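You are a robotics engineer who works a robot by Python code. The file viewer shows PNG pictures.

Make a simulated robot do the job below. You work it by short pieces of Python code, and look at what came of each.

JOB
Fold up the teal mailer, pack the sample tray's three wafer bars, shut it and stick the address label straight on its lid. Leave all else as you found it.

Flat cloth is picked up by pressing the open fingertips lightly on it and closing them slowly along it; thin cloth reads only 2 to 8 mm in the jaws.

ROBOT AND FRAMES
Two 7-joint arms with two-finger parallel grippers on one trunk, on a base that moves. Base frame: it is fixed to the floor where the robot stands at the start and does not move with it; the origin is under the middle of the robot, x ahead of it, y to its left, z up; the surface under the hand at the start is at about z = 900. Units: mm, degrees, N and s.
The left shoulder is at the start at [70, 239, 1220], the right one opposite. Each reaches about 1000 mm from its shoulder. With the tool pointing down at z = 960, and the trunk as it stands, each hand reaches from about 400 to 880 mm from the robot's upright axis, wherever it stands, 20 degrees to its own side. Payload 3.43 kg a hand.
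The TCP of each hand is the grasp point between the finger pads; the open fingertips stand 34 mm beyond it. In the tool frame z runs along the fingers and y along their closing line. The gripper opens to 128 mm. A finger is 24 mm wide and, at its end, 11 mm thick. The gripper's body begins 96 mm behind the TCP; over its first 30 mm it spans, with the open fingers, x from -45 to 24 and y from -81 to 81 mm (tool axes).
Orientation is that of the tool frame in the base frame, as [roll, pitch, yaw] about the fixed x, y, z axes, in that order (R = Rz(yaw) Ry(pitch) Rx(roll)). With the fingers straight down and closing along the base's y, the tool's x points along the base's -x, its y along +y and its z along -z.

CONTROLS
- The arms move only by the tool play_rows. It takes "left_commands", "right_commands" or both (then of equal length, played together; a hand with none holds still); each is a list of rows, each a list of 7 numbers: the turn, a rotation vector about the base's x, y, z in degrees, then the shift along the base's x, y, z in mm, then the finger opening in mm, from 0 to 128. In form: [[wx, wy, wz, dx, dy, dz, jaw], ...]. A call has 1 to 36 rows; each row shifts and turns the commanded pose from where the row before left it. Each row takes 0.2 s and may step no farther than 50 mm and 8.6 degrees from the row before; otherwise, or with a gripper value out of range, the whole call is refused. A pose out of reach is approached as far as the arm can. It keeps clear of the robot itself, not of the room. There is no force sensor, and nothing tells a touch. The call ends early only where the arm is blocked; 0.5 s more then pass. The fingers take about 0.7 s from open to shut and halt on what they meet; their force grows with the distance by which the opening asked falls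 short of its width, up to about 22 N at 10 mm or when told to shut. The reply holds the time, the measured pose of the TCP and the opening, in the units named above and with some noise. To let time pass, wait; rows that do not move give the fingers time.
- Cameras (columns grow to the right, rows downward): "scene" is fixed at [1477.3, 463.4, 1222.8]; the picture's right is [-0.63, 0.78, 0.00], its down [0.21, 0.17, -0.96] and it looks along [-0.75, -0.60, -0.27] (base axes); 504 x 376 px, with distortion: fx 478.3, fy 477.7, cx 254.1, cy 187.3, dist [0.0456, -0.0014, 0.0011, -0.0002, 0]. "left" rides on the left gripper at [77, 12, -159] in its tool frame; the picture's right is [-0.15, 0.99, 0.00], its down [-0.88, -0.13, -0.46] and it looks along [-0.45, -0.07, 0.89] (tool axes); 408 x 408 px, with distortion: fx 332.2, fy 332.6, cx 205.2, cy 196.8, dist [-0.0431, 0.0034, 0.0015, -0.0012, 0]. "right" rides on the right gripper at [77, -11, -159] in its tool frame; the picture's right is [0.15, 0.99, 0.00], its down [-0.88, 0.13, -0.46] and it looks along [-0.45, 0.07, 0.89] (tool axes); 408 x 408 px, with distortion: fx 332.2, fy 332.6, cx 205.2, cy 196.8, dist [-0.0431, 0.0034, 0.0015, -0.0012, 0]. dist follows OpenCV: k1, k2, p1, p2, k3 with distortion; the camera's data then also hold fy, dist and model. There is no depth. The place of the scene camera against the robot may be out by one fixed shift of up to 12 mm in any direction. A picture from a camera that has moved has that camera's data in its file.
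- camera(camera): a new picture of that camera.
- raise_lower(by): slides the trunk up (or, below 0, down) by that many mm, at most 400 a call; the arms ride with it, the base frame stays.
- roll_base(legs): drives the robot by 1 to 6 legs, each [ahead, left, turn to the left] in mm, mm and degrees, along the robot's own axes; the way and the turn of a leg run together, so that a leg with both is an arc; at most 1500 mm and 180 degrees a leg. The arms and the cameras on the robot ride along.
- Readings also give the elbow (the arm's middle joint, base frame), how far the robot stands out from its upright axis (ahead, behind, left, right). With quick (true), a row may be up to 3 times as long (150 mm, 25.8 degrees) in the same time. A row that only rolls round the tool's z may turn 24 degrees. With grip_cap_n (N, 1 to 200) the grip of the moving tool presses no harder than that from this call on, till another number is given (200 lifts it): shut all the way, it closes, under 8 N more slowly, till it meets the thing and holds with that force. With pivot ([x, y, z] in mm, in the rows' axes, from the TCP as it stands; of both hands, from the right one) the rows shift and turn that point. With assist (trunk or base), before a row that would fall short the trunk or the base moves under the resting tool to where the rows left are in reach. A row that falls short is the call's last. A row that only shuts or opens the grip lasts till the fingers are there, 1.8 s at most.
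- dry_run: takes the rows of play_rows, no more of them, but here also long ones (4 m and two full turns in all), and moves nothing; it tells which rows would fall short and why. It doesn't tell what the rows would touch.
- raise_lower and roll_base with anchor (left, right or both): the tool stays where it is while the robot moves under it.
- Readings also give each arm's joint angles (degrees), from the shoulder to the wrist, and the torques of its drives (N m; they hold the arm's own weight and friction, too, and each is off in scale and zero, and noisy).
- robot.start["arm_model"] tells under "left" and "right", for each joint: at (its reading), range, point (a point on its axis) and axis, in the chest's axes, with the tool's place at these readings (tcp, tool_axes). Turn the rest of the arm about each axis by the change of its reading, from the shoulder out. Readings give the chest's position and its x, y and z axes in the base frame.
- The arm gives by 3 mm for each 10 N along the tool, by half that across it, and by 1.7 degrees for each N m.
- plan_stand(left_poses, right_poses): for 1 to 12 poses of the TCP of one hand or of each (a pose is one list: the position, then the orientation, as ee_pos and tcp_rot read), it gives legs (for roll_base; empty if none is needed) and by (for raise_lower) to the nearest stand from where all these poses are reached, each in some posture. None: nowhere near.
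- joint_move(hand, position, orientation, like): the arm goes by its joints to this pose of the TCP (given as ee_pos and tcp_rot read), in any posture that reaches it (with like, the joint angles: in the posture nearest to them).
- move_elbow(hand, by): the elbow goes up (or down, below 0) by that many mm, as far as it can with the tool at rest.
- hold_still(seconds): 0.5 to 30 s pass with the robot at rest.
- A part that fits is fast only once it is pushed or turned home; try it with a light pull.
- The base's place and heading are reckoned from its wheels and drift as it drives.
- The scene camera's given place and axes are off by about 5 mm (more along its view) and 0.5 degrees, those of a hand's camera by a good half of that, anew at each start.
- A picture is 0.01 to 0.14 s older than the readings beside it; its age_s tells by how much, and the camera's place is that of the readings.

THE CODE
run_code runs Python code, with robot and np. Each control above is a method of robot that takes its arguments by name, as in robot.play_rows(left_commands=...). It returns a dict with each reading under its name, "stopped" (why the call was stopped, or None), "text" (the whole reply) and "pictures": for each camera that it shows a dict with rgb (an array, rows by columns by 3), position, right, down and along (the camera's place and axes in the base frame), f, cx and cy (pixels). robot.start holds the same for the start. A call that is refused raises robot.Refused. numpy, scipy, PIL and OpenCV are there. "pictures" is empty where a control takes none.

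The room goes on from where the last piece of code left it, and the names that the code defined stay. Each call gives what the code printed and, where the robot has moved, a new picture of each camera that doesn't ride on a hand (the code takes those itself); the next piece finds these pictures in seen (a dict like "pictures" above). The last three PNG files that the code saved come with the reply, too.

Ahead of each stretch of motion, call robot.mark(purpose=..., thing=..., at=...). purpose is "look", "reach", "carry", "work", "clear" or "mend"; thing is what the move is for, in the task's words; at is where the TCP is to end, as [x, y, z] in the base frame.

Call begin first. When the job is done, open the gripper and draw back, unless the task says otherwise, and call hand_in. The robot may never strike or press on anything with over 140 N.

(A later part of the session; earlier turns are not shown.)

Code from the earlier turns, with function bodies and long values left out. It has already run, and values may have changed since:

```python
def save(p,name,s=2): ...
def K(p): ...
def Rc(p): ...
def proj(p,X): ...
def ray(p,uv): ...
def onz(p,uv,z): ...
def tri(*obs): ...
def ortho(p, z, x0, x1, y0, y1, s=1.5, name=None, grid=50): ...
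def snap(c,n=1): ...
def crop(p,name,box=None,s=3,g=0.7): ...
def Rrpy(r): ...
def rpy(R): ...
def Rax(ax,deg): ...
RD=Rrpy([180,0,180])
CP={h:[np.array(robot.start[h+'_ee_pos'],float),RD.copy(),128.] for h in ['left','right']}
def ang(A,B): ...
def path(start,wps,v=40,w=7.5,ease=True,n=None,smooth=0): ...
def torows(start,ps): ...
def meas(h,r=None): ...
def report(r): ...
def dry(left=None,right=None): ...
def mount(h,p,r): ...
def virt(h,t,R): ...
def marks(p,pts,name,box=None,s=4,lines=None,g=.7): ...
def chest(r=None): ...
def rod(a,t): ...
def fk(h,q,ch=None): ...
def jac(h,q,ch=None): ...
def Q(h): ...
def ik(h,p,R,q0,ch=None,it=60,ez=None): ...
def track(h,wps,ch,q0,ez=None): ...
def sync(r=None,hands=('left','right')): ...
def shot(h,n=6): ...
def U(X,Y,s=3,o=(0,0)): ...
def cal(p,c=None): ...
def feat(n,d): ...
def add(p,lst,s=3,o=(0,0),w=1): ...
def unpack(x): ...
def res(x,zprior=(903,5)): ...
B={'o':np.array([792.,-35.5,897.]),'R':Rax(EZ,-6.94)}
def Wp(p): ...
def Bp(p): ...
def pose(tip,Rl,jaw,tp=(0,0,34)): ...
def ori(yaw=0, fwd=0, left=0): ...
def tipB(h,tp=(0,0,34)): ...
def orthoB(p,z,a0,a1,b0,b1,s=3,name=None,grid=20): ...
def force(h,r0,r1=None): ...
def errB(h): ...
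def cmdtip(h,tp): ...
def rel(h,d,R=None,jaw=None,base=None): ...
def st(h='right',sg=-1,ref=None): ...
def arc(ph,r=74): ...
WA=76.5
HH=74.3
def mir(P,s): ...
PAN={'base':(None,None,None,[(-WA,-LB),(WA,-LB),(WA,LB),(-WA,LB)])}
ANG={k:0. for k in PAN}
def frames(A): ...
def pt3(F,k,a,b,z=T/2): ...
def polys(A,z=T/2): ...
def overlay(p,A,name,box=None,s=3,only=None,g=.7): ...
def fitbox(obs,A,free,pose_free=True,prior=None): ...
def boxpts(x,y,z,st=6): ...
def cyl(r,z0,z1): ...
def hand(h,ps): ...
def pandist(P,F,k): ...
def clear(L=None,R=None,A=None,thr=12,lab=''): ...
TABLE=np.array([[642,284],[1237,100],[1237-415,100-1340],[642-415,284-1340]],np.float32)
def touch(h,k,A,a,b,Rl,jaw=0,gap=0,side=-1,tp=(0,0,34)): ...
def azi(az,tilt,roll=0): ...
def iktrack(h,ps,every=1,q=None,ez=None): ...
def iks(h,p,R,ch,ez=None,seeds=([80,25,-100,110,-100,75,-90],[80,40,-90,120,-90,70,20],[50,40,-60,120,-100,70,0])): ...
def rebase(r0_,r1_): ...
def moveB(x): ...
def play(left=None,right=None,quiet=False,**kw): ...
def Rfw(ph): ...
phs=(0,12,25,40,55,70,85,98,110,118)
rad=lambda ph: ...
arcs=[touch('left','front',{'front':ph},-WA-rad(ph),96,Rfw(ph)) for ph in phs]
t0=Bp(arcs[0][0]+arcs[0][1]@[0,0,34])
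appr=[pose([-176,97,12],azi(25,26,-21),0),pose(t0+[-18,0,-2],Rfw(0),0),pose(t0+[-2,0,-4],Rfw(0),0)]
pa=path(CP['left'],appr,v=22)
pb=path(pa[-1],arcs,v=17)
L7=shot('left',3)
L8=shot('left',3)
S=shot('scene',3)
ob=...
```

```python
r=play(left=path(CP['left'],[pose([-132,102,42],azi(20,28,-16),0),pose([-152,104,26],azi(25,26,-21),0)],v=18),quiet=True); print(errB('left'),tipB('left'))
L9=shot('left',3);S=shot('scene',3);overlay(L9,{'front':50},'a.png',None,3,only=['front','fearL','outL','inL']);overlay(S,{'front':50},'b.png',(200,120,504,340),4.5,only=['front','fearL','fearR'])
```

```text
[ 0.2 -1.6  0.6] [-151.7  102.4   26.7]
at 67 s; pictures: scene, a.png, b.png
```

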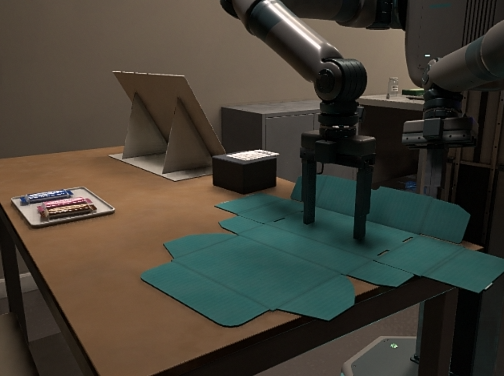

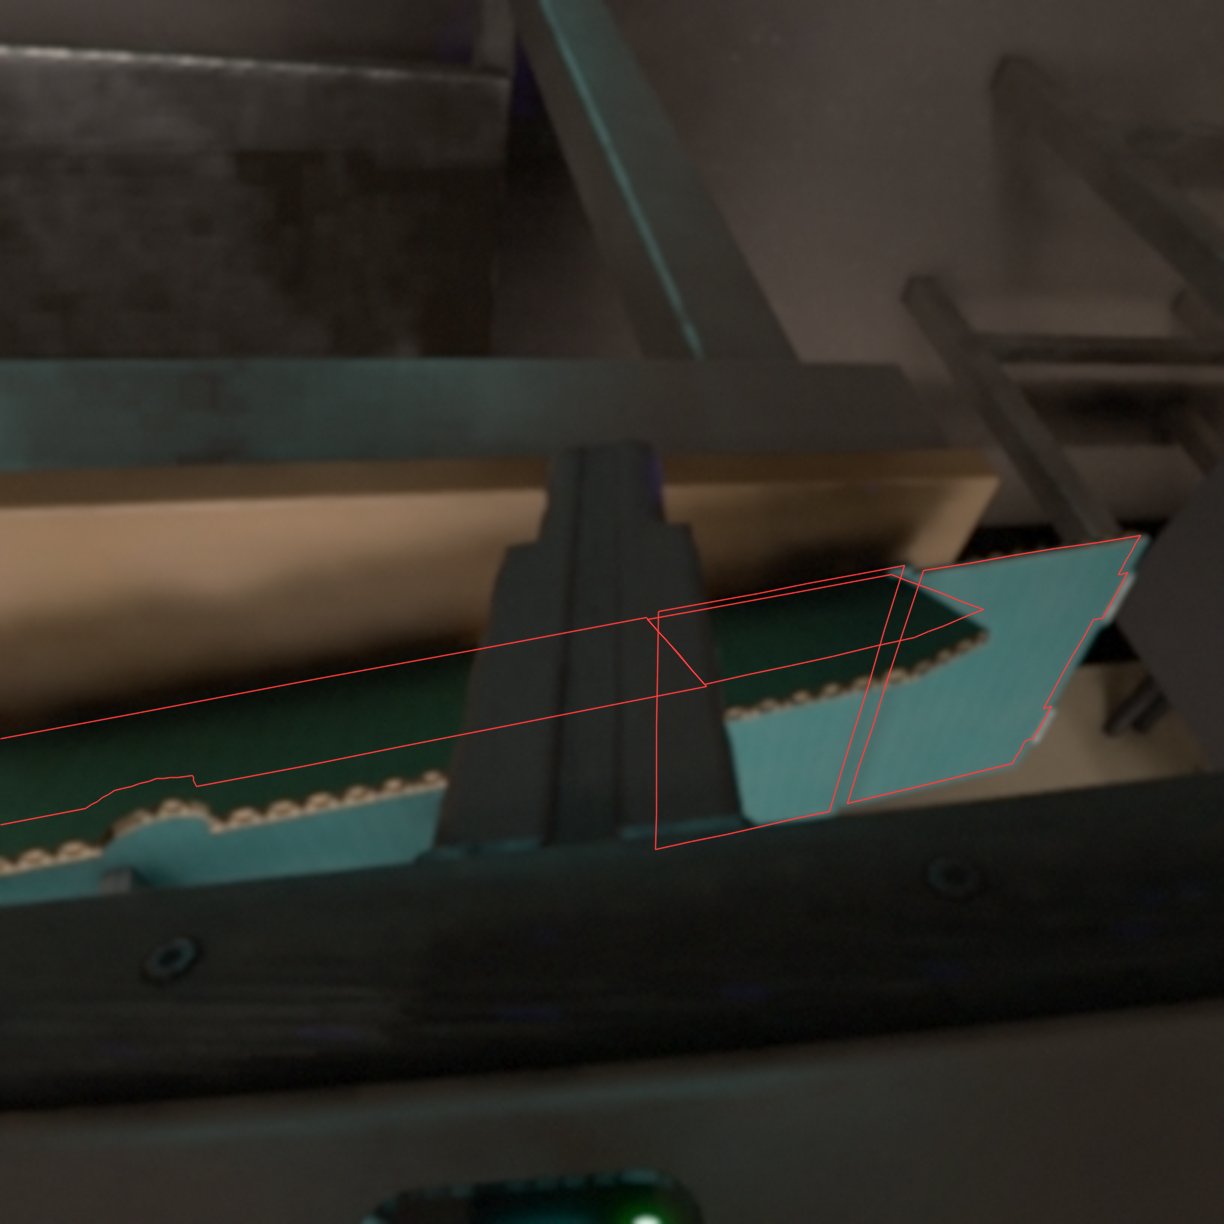

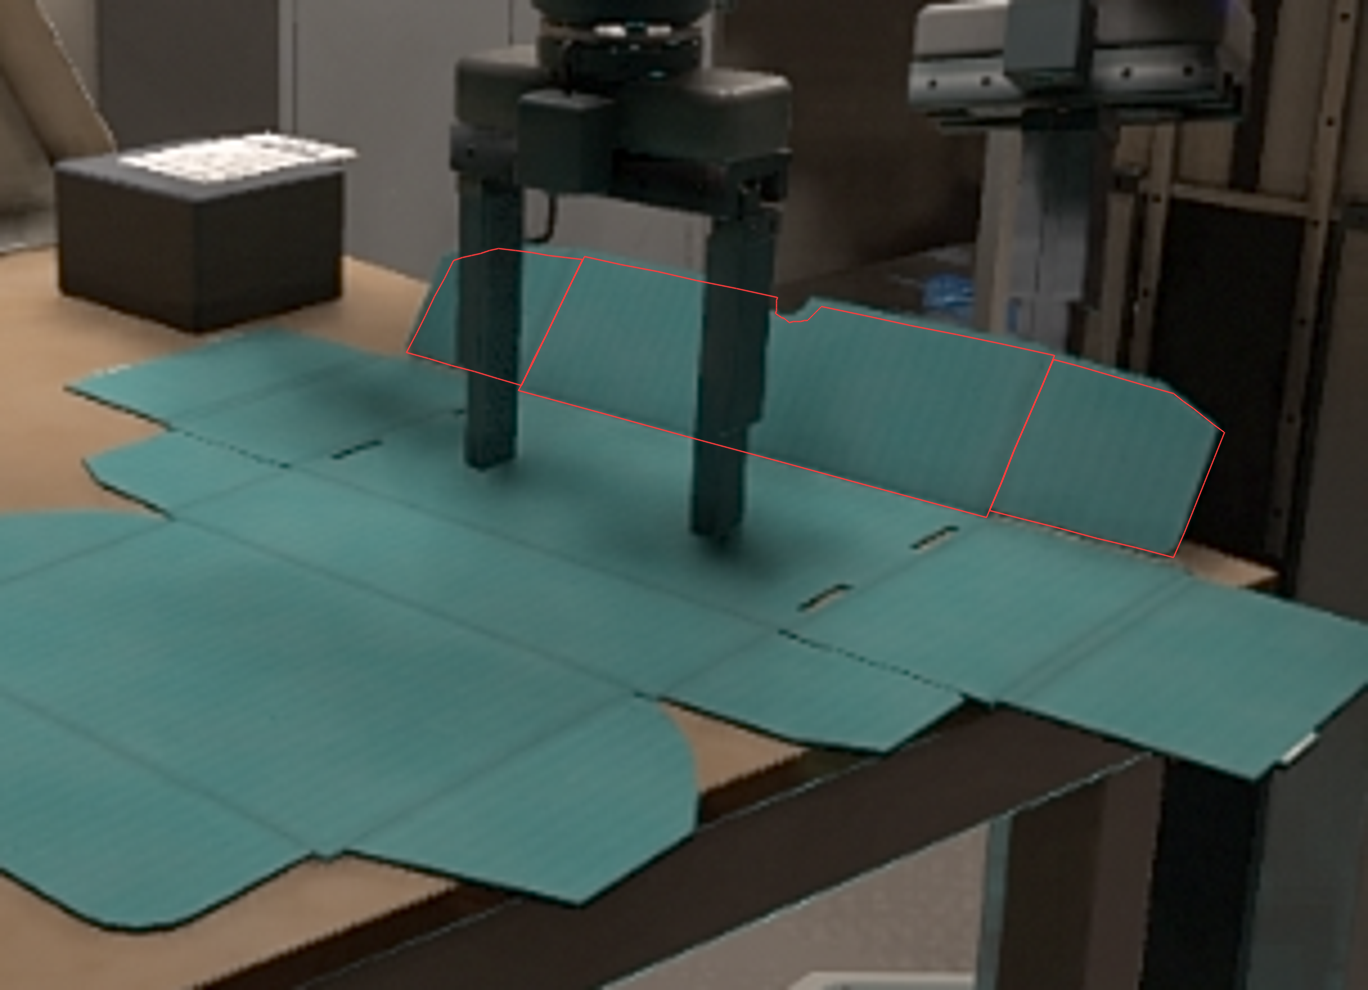

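```python
ob=[(L9,'front',-WA-HH,11,U(213,826)),(L9,'front',-WA-HH,-11,U(102,851)),(L9,'fearL',-134,189,U(989,635)),(L9,'outL',-78,194.5,U(908,567)),(L9,'inL',71,274.5,U(1016,764)),(L9,'inL',-71,274.5,U(1145,535))]
fitbox(ob,{'front':60},['front'])
clear([*meas('left'),0],None,{'front':59},thr=40)
```

```text
shift [1.  1.4 0.2] {'front': np.float64(56.8)} res [ 0.1  0.3  0.6 -0.8 -0.3  0.3 -0.4 -0.7 -0.1 -0.6 -0.7 -0.3]
 l.f+-front:36 l.f+-fearL:37 l.f+-table:34 l.f--front:36 l.f--table:31
at 67 s; pictures: none, as the robot has not moved
```

```python
ANG['front']=57
def Rfw2(ph):
    az=np.interp(ph,[57,85,125,160],[22,10,-45,-62]); return azi(az,np.interp(ph,[57,100,160],[28,30,36]),-az*.85)
phs=(57,70,85,100,115,130,145,155,162)
arcs=[touch('left','front',{'front':ph},-WA-57,100,Rfw2(ph)) for ph in phs]
hold=[*meas('right'),100]
for ph,p in zip(phs,arcs): print(ph,Bp(p[0]+p[1]@[0,0,34]),end=' ');clear(p,hold,{'front':ph},thr=10)
pb=path(CP['left'],arcs,v=22,smooth=1)
dry(pb); iktrack('left',pb,4);print(len(pb))
```

```text
57 [-120.5  100.    40.6]  l.f+-front:0 l.f+-fearL:6 l.f--front:0 r.f+-base:0 r.f+-table:3 r.f--base:0 r.f--table:3 hands:65
70 [-108.6  100.    50.2]  l.f+-front:0 l.f+-fearL:6 l.f--front:0 r.f+-base:0 r.f+-table:3 r.f--base:0 r.f--table:3 hands:53
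85 [-94.  100.   56.9]  l.f+-front:0 l.f+-fearL:6 l.f--front:0 r.f+-base:0 r.f+-table:3 r.f--base:0 r.f--table:3 hands:41
100 [-77.6 100.   59.3]  l.f+-front:0 l.f+-fearL:6 l.f--front:1 r.f+-base:0 r.f+-table:3 r.f--base:0 r.f--table:3 hands:43
115 [-62.3 100.   57.5]  l.f+-front:0 l.f+-fearL:6 l.f--front:2 r.f+-base:0 r.f+-table:3 r.f--base:0 r.f--table:3 hands:56
130 [-47.9 100.   51.6]  l.f+-front:0 l.f+-fearL:6 l.f--front:4 r.f+-base:0 r.f+-table:3 r.f--base:0 r.f--table:3 hands:48
145 [-34.8 100.   41.1]  l.f+-front:0 l.f+-fearL:7 l.f--front:5 r.f+-base:0 r.f+-table:3 r.f--base:0 r.f--table:3 hands:39
155 [-28. 100.  32.]  l.f+-front:0 l.f+-fearL:7 l.f--front:6 r.f+-base:0 r.f+-front:7 r.f+-table:3 r.f--base:0 r.f--front:9 r.f--table:3 hands:35
162 [-24.6 100.   25.9]  l.f+-front:0 l.f+-fearL:6 l.f--front:6 r.f+-base:0 r.f+-front:4 r.f+-table:3 r.f--base:0 r.f--front:6 r.f--table:3 hands:34
every row is in reach
l 0 e0 [  84   14 -120  139 -129  100  -44] [ 703  373 1274]
l 4 e6 [  87   29 -119  141 -145   84  -59] [ 685  488 1298]
l 8 e0 [  86   47 -119  128 -139   38  -86] [ 624  608 1299]
l 9 e0 [  86   47 -120  124 -136   33  -90] [ 623  608 1296]
10
at 67 s; pictures: scene
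```

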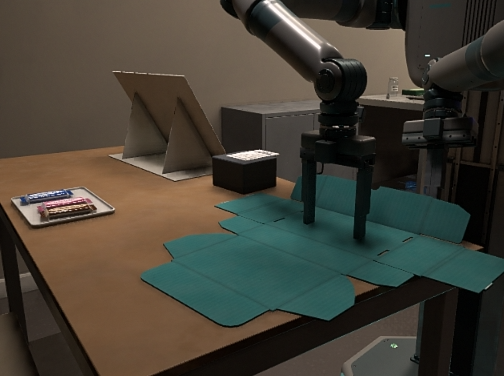

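```python
robot.mark(purpose='work',thing='front wall of the mailer: crease it',at=list(pb[-1][0]))
r=play(left=pb,quiet=True); print(errB('left'),tipB('left'),errB('right'))
L10=shot('left',2);S=shot('scene',2);overlay(S,{'front':160},'c.png',(200,120,504,340),3.5,only=['front','fearL','fearR'])
pc=path(CP['left'],[pose([-45,101,56],Rfw2(150),0),pose([-72,106,76],Rfw2(135),0),pose([-92,125,100],Rfw2(125),0)],v=24,smooth=1)
robot.mark(purpose='clear',thing='front wall of the mailer',at=list(pc[-1][0]))
r=play(left=pc,quiet=True)
L11=shot('left',3);S=shot('scene',3);overlay(L11,{'front':90},'a.png',None,3,only=['front','fearL','outL','inL']);overlay(S,{'front':90},'b.png',(200,120,504,340),4.5,only=['front','fearL','fearR'])
```

```text
[-6.9 -0.4  8. ] [-31.6  99.2  34.2] [2.7 0.8 6.1]
at 73 s; pictures: scene, c.png, a.png, b.png
```

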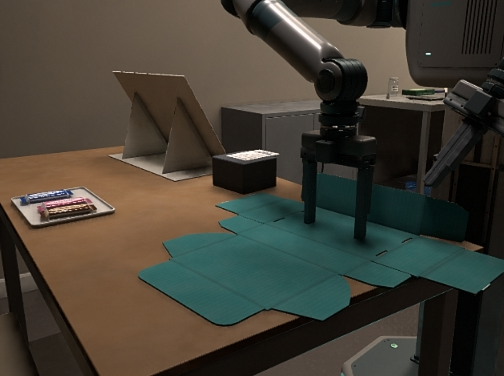

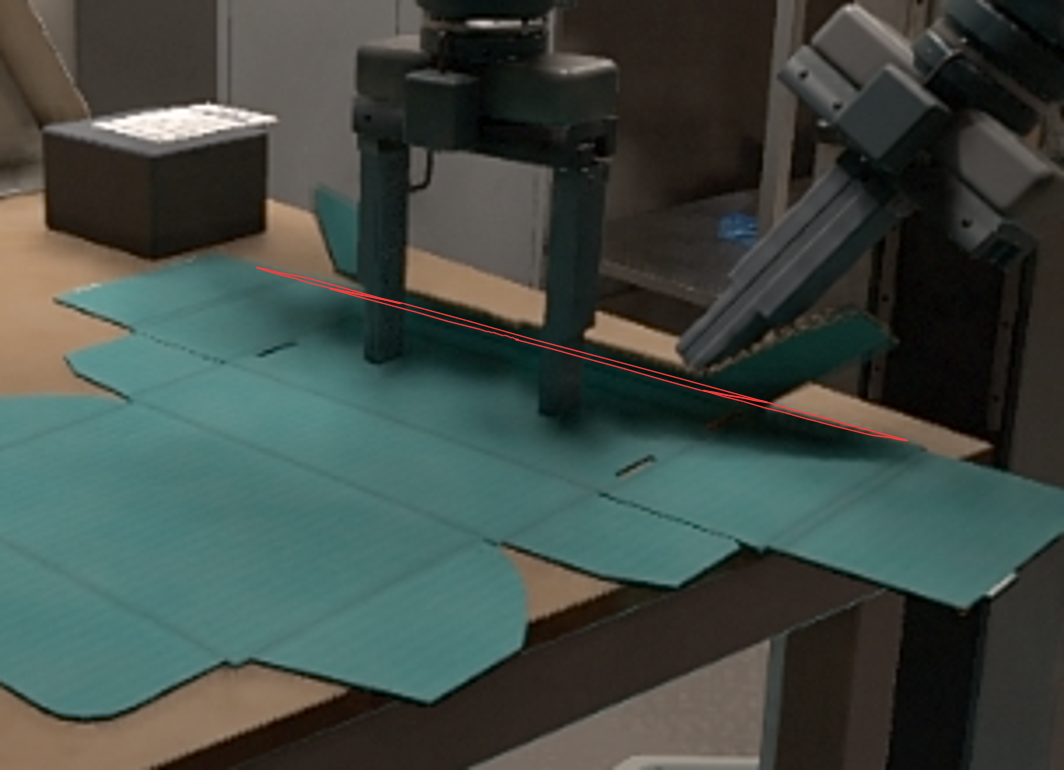

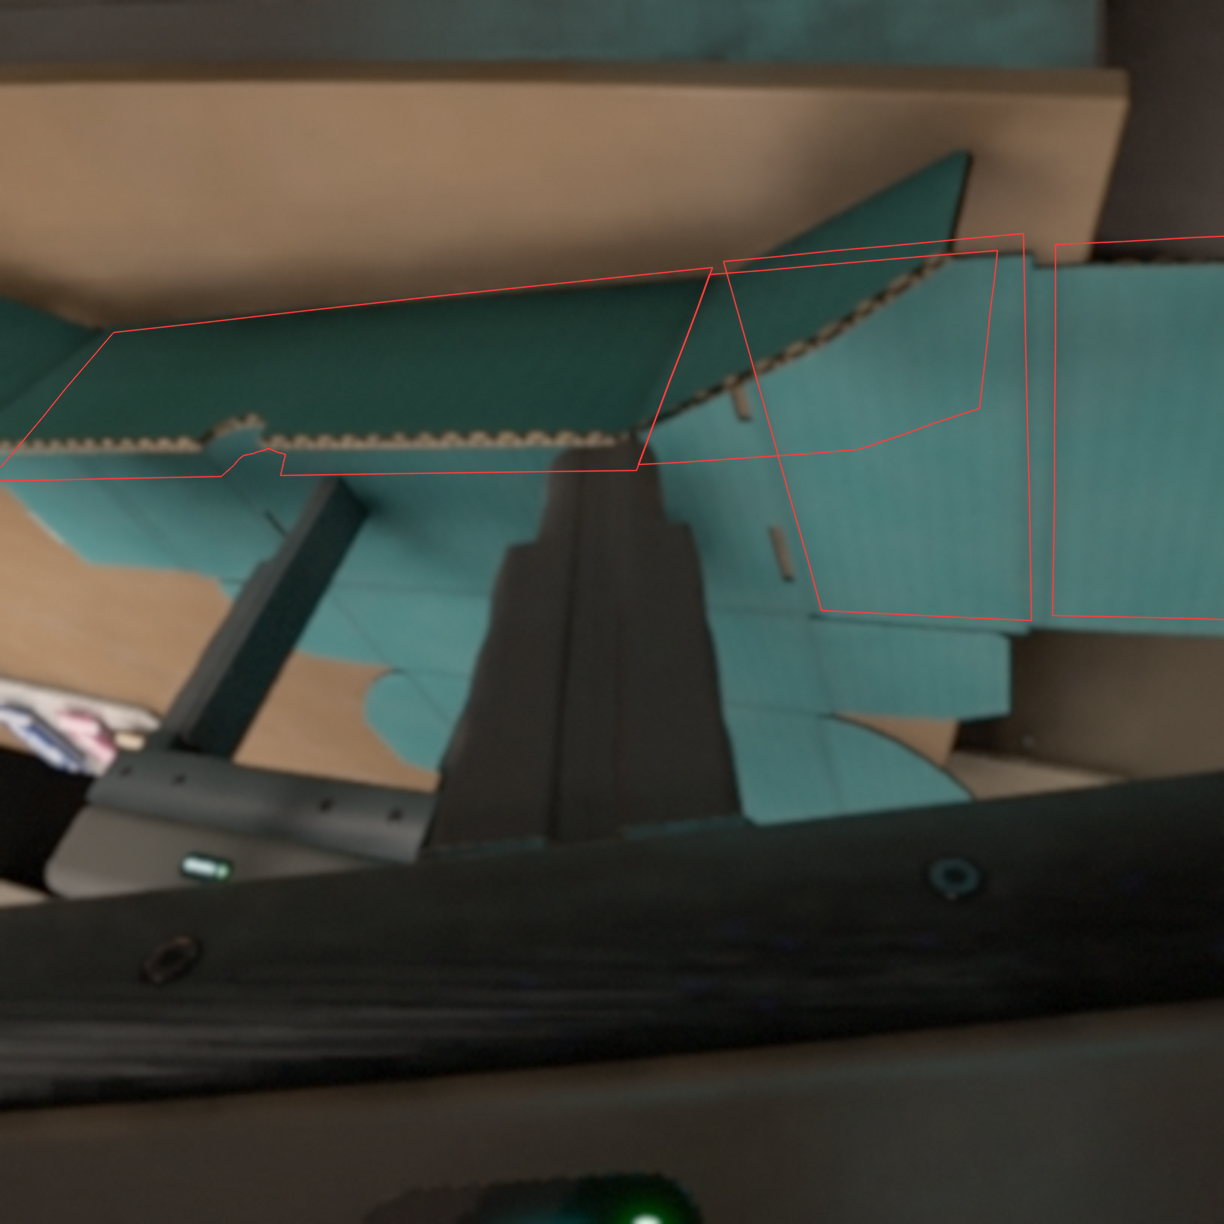

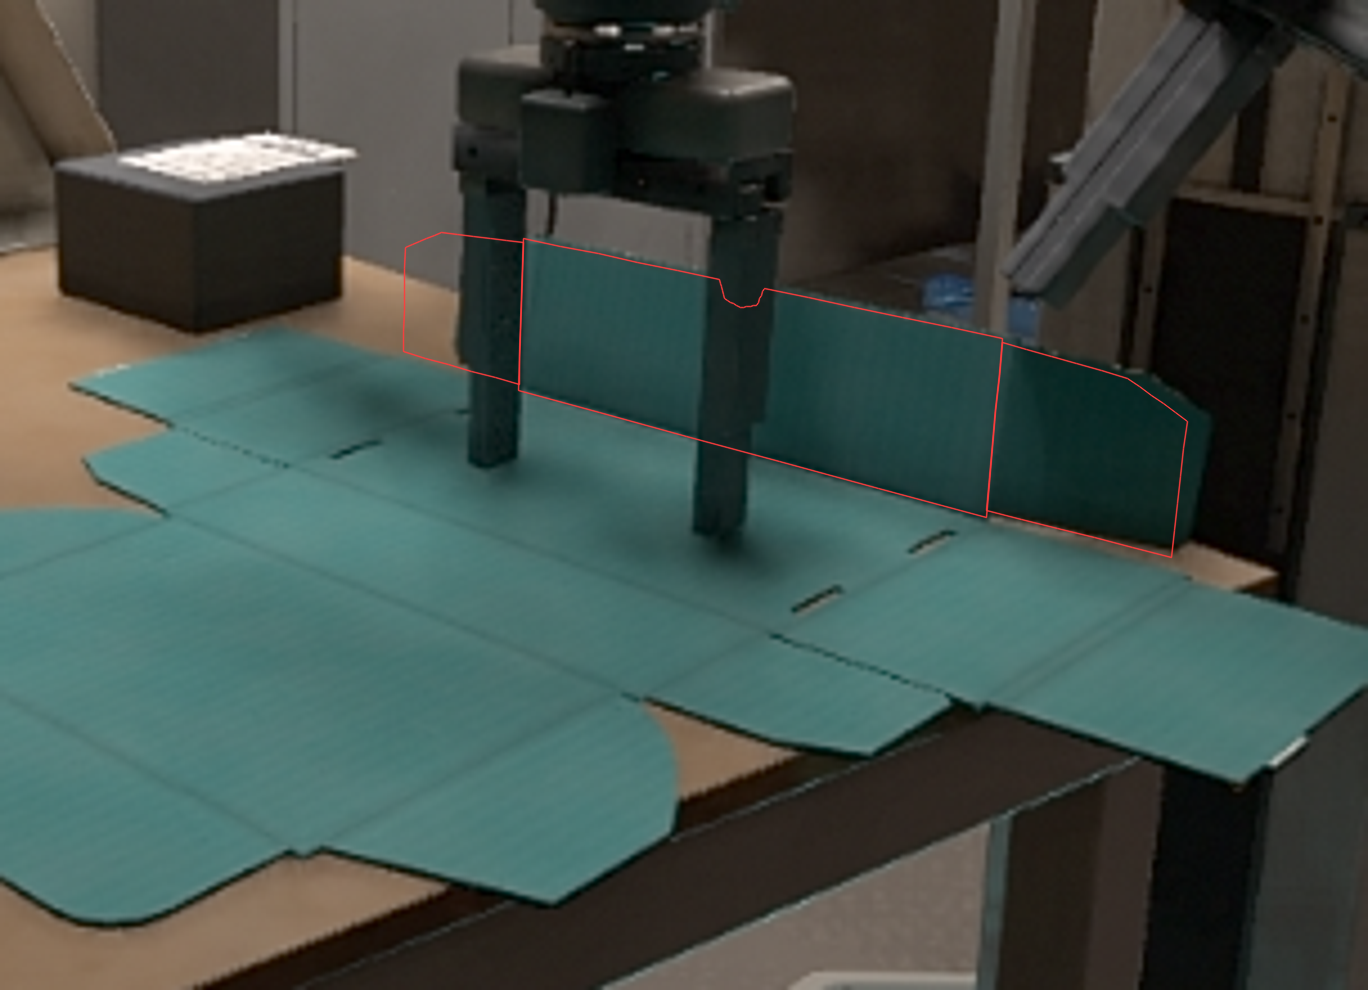

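```python
ob=[(L11,'front',-WA-HH,11,U(264,444)),(L11,'front',-WA-HH,-11,U(203,446)),(L11,'fearL',-134,189,U(948,256)),(L11,'fearL',-82,189,U(970,153)),(L11,'outL',-78,194.5,U(1031,253)),(L11,'outL',78,194.5,U(1029,632)),(L11,'base',24.7,114.2,U(775,528)),(L11,'base',56,114.2,U(789,579)),(L11,'base',-24.7,114.2,U(744,418)),(L11,'bearL',134,189,U(1009,713)),(L11,'base',24.7,-114.2,U(264,512))]
x=fitbox(ob,{'front':80,'fearL':-30},['front','fearL']); moveB(x); ANG['front']=x[3];ANG['fearL']=x[4];ANG['fearR']=x[4]
overlay(L11,ANG,'a.png',None,3);overlay(L10,{'front':150,'fearL':-60,'fearR':-60},'b.png',None,3)
R14=shot('right');overlay(R14,ANG,'c.png',None,2.5)
```

```text
shift [ 1.6 -0.7 -1.3] {'front': np.float64(80.3), 'fearL': np.float64(-24.0)} res [-0.2  0.1 -0.2 -0.3 -0.2  0.4  0.6 -0.7 -1.   0.3 -1.8 -0.7  0.6 -1.1  0.9  0.5  1.5  0.8 -0.6 -1.   1.4 -0.3]
B [725.   56.8 900. ] -7.89
at 73 s; pictures: a.png, b.png, c.png
```

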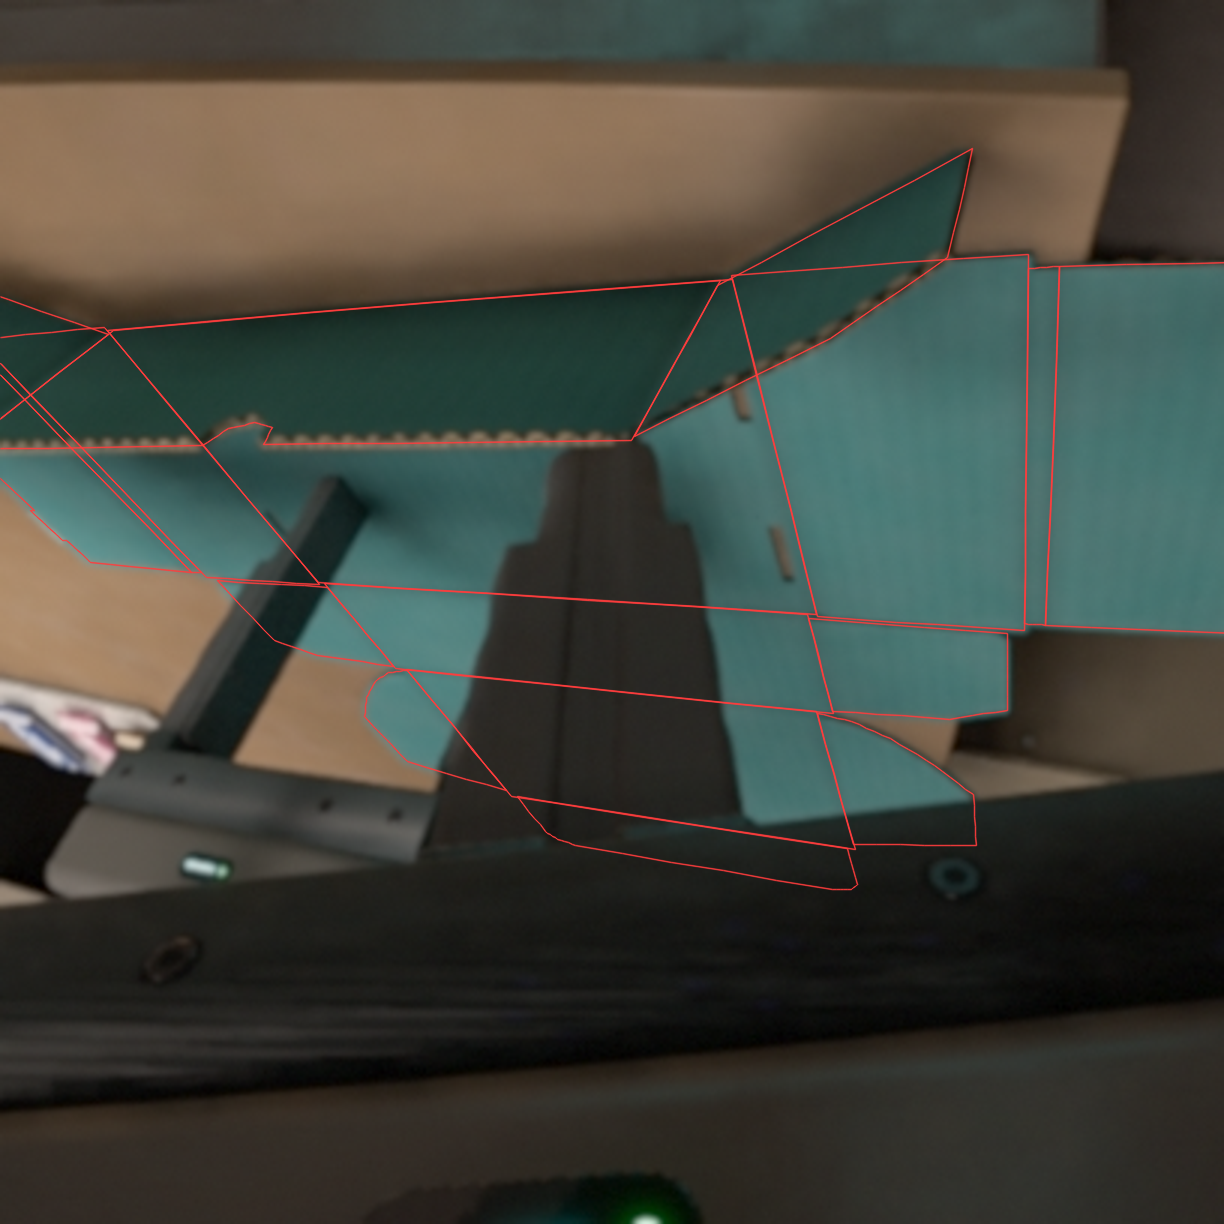

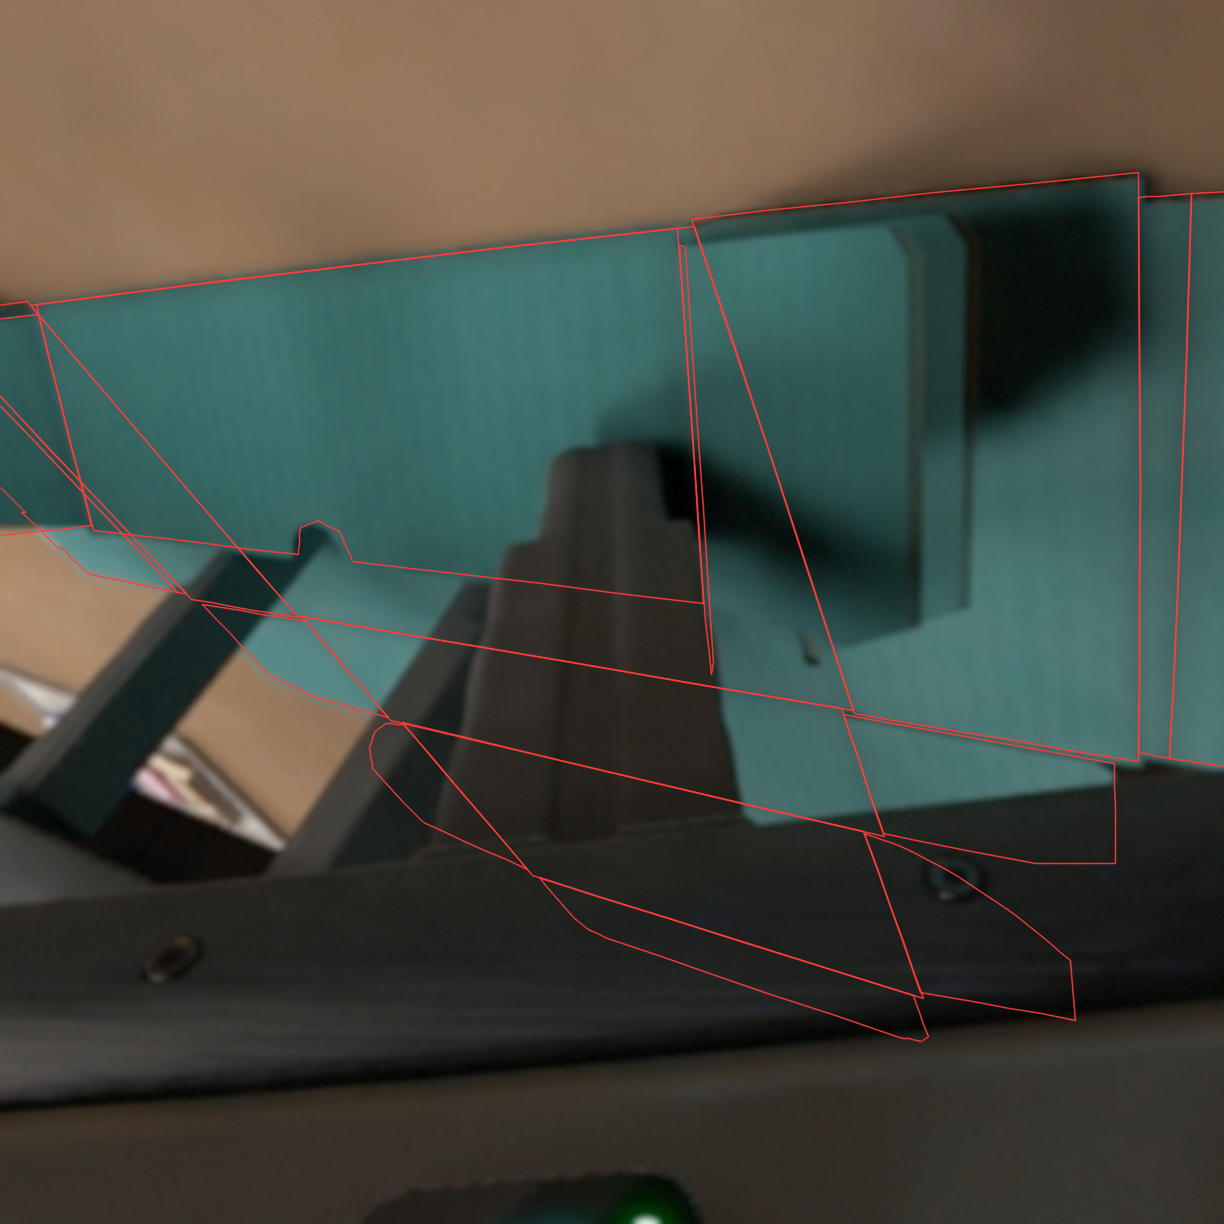

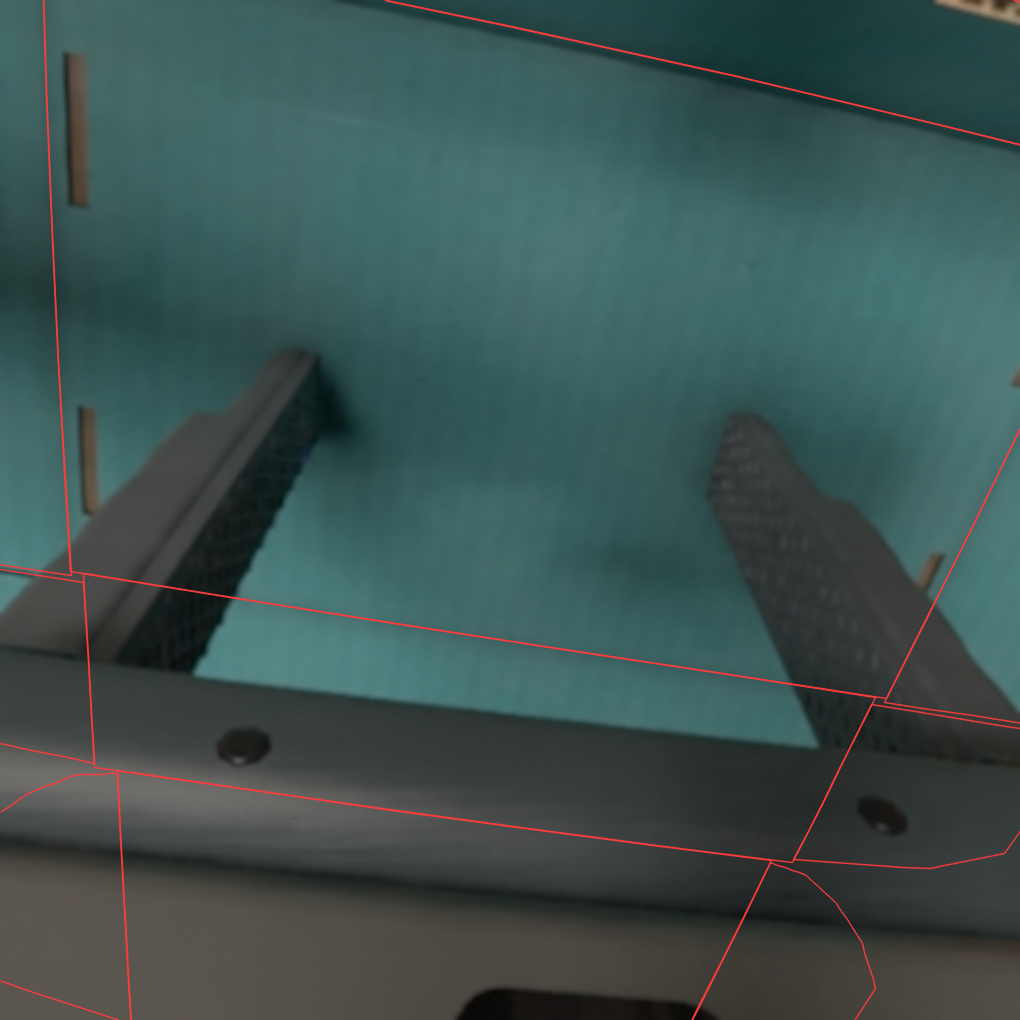

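```python
from scipy.optimize import minimize
LEN={'front':234,'back':234,'lid':219,'tuck':210,**{k+s:v for s in 'LR' for k,v in(('fear',70),('bear',70),('out',156),('spine',148),('in',148),('wing',140))}}
def en(th,rest=0):
    d=abs(th-rest); y=32 if (th-rest)*np.sign(rest+1e-6)<0 or rest==0 else 32+abs(rest)*.47
    return d*d/2 if d<y else y*y/2+y*(d-y)+.16*(d-y)**2
def inside(L,k):
    poly=np.array(PAN[k][3],float); a=poly;b=np.roll(poly,-1,0);d=b-a
    cond=((a[None,:,1]>L[:,None,1])!=(b[None,:,1]>L[:,None,1]))&(L[:,None,0]<a[None,:,0]+(L[:,None,1]-a[None,:,1])*d[:,0]/np.where(d[:,1]==0,1e-9,d[:,1]))
    w=L[:,None,:2]-a[None]; tt=np.clip((w*d).sum(2)/(d*d).sum(1),0,1); de=np.linalg.norm(w-tt[...,None]*d,axis=2).min(1)
    return np.where(cond.sum(1)%2==1,de,-de)
def settle(P,A,free,pans,rest=None):
    rest=rest or ANG
    def f(x):
        AA=dict(A);AA.update(zip(free,x));F=frames(AA);e=sum(LEN[k]*en(v,rest[k]) for k,v in zip(free,x))/1e3
        for k in pans:
            R,t=F[k];L=(P-t)@R; m=(L[:,2]>0)&(L[:,2]<40)
            if m.any():
                s=inside(L[m],k); pen=np.minimum(L[m,2],np.maximum(s,0)*2); e+=30*pen.max()**2
        return e
    s=minimize(f,[A[k] for k in free],method='Nelder-Mead',options=dict(xatol=.2,fatol=.05,initial_simplex=np.array([A[k] for k in free])+np.vstack([np.zeros(len(free)),4*np.eye(len(free))])))
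    AA=dict(A);AA.update(zip(free,s.x));return AA
def fing(h,ps): H=hand(h,ps); return np.vstack([H['f+'],H['f-']])
def tipof(p,tp=(0,0,34)): return Bp(p[0]+p[1]@np.array(tp,float))
print([Bp([*t,900]) for t in TABLE[:2]],tipB('right'),tipB('left'),errB('right'))
piv=(12,0,34); c=cmdtip('right',piv); print(c)
holdc=pose(c+[0,0,-1.5],B['R'].T@CP['right'][1]@RD.T@ori(0,35) ,100,piv)
hold=pose(tipB('right',piv),ori(0,35),100,piv)
RL=150
w1=[pose([20,215,110],azi(-58,50,80),0),pose([170,235,55],azi(-58,66,120),0),pose([228,198,-8],azi(-58,70,RL),0),pose([246,166,-24],azi(-58,70,RL),0)]
w2=[pose([244,162,5],azi(-58,72,RL),0),pose([236,150,30],azi(-62,76,RL),0),pose([215,122,48],azi(-72,82,RL),0),pose([185,98,52],azi(-84,84,RL+10),0),pose([152,84,46],azi(-93,84,RL+20),0),pose([128,82,42],azi(-95,84,RL+25),0)]
for ph in (75,90,105,120,133):
    w2.append(touch('left','back',{'back':ph},WA+55,82,azi(-97,np.interp(ph,[75,133],[84,76]),RL+30)))
p1=path(CP['left'],w1,v=42,smooth=1);p2=path(p1[-1],w2,v=20,smooth=1)
print(len(p1),len(p2))
for p in p1[::2]+p1[-2:]: clear(p,None,thr=15,lab=tipof(p))
A=dict(ANG)
for p in p2:
    A=settle(fing('left',p),A,['back','lid','wingL','bearL'],['back','lid','wingL','bearL']); clear(p,hold,A,thr=8,lab=str(tipof(p))+str(np.round([A[k] for k in('back','lid','wingL','bearL')])))
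iktrack('left',p1+p2,3);iktrack('right',[holdc]);
```

```text
[array([-113.4,  213.7,    0. ]), array([501.3, 113.1,   0. ])] [10.1 -5.7  2.2] [-90.2 119.   93.8] [2.9 0.9 6. ]
[-4.9 -7.1 -3.8]
17 15
[-82.1 135.  100.8] 
[-38.7 168.8 104.4] 
[  8.4 203.7 107.4] 
[ 57.9 219.6  95.8] 
[108.8 226.2  77.1] 
[158.5 231.5  57.7] 
[192.6 220.4  30.3] 
[221.2 199.7  -0.1] 
[246. 166. -24.] l.f+-wingL:8 l.f+-table:0 l.f--wingL:4 l.f--table:4
[235.1 183.3 -13.9] l.f+-wingL:5 l.f+-table:15 l.f--wingL:5
[246. 166. -24.] l.f+-wingL:8 l.f+-table:0 l.f--wingL:4 l.f--table:4
[245.2 164.4 -12. ][2. 1. 1. 0.] l.f+-wingL:3 l.f+-table:0 l.f--wingL:0 l.f--table:3 r.f+-base:0 r.f+-table:2 r.f--base:0 r.f--table:2 hands:197
[243.2 160.7   4.5][ 6.  3.  3. -0.] l.f+-wingL:2 l.f+-table:0 l.f--wingL:0 l.f--table:7 r.f+-base:0 r.f+-table:2 r.f--base:0 r.f--table:2 hands:193
[237.5 152.2  21.9][ 9.  8.  7. -0.] l.f+-wingL:1 l.f+-table:7 l.f--wingL:0 r.f+-base:0 r.f+-table:2 r.f--base:0 r.f--table:2 hands:192
[228.2 139.2  35.6][14.  8. 11. -0.] l.f+-wingL:0 l.f--wingL:0 r.f+-base:0 r.f+-table:2 r.f--base:0 r.f--table:2 hands:190
[216.2 124.8  45.2][17.  9. 14. -1.] l.f+-wingL:0 l.f--wingL:0 r.f+-base:0 r.f+-table:2 r.f--base:0 r.f--table:2 hands:188
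[202.5 112.   49.3][23.  9. 13.  1.] l.f+-lid:1 l.f+-wingL:0 l.f--lid:2 l.f--wingL:2 r.f+-base:0 r.f+-table:2 r.f--base:0 r.f--table:2 hands:183
[187.5 101.1  50.6][29.  9. 13.  0.] l.f+-lid:0 l.f+-wingL:0 l.f--lid:3 l.f--wingL:3 r.f+-base:0 r.f+-table:2 r.f--base:0 r.f--table:2 hands:167
[170.7  92.1  49.1][35.  8. 13.  1.] l.f+-lid:0 l.f+-wingL:0 l.f--lid:5 l.f--wingL:5 r.f+-base:0 r.f+-table:2 r.f--base:0 r.f--table:2 hands:150
[151.9  85.7  46.1][43.  4. 12.  1.] l.f+-back:8 l.f+-lid:1 l.f+-bearL:7 l.f+-wingL:0 l.f--lid:7 l.f--wingL:7 r.f+-base:0 r.f+-table:2 r.f--base:0 r.f--table:2 hands:130
[133.5  82.8  44.7][54. -0.  0.  9.] l.f+-back:3 l.f+-lid:4 l.f+-bearL:0 l.f+-wingL:4 r.f+-base:0 r.f+-table:2 r.f--base:0 r.f--table:2 hands:111
[114.7  82.1  47.7][68.  0. -0. 10.] l.f+-back:2 l.f+-lid:8 l.f+-bearL:0 r.f+-base:0 r.f+-table:2 r.f--base:0 r.f--table:2 hands:94
[96.7 82.  53.1][84.  0.  0. 10.] l.f+-back:1 l.f+-lid:7 l.f+-bearL:0 r.f+-base:0 r.f+-table:2 r.f--base:0 r.f--table:2 hands:79
[78.8 82.  56.2][102.   0.  -0.   1.] l.f+-back:0 l.f+-bearL:0 l.f+-wingL:6 r.f+-base:0 r.f+-table:2 r.f--base:0 r.f--table:2 hands:65
[62.8 82.  55.5][121.   0.   0.   0.] l.f+-back:0 l.f+-bearL:3 r.f+-base:0 r.f+-table:2 r.f--base:0 r.f--table:2 hands:54
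[51.3 82.  52.9][133.   0.   0.   1.] l.f+-back:0 l.f+-bearL:5 l.f--back:8 r.f+-base:0 r.f+-table:2 r.f--base:0 r.f--table:2 r.body-lid:0 r.body-tuck:0 hands:46
l 0 e14 [  86   55 -110  141 -139   55  -82] [ 587  652 1308]
l 3 e0 [  86   66 -111  128 -118   29  -94] [ 526  706 1313]
l 6 e0 [  81   65 -109  110  -67   16 -131] [ 529  702 1296]
l 9 e0 [  61   58  -86   90  -39   24 -146] [ 542  672 1218]
l 12 e0 [  54   48  -78   73  -28   31 -142] [ 567  620 1163]
l 15 e0 [  53   37  -76   56  -22   36 -134] [ 596  549 1125]
l 18 e0 [  53   36  -75   58  -22   34 -133] [ 600  541 1125]
l 21 e0 [  53   31  -69   49  -20   55 -139] [ 610  511 1116]
l 24 e0 [  57   24  -74   35  -20   76 -129] [ 635  456 1125]
l 27 e0 [  56   27  -78   44  -20   78 -116] [ 627  481 1124]
l 30 e0 [  57   38  -82   68  -24   63 -108] [ 606  555 1146]
l 31 e0 [  57   40  -82   71  -25   61 -107] [ 601  565 1150]
r 0 e0 [  91    6 -131  118 -143   74  -50] [ 638 -197 1329]
at 73 s; pictures: none, as the robot has not moved
```

```python
w1=[pose([10,215,110],azi(-60,50,80),0),pose([170,245,50],azi(-62,66,120),0),pose([238,212,-16],azi(-63,72,RL+5),0),pose([256,174,-25],azi(-63,72,RL+5),0)]
p1=path(CP['left'],w1,v=42,smooth=1)
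for p in p1[-4:]: clear(p,None,thr=18,lab=tipof(p))
H=fing('left',p1[-1]); m=H[:,2]>-14; print('deepest top point',H[m][np.argmin(H[m][:,1])])
off=errB('right')*[1,1,0]
c=tipB('right',piv); 
pr=[pose(c-off*.6+[0,0,-7.5],ori(0,t),100,piv) for t in (0,2,6,11,16,21,26,30,33,35)]
dry(p1,pr)
robot.mark(purpose='reach',thing='back wall of the mailer, by the lid wing',at=list(p1[-1][0]))
r=play(p1,pr); print(errB('left'),tipB('left'),errB('right'),tipB('right',piv))
S=shot('scene',3);L12=shot('left',3)
overlay(S,ANG,'a.png',(200,170,504,376),4.5,only=['wingL','lid','base']);overlay(L12,ANG,'b.png',None,2.5,only=['wingL','lid','base'])
```

```text
[218.4 221.3   2.8] 
[232.7 210.5  -9.6] 
[245.9 192.9 -19.2] l.f+-wingL:16 l.f--wingL:16
[256. 174. -25.] l.f+-wingL:12 l.f+-table:10 l.f--wingL:9 l.f--table:15
deepest top point [255.4 169.5 -13.6]
every row is in reach
left pos [997.4 218.9 877.8] err [ 5.6 -5.7 -7.7] rot err [-0.5 -0.2  0.5] gap 0.0 q [  55   26  -78   32  -15   53 -138] elbow [ 625  469 1118]
right pos [711.8  52.5 936.3] err [0.9 0.5 6.9] rot err [-0.1 -0.9  0.5] gap 100.1 q [  92    5 -130  118 -142   76  -47] elbow [ 642 -192 1335]
clock 77.2 stopped None chest [180.9, 126.6, 1339.0]
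[ 6.3 -4.9 -7.7] [262.6 169.2 -32.4] [0.8 0.6 6.9] [-2.2 -6.   1.7]
at 77 s; pictures: scene, a.png, b.png
```

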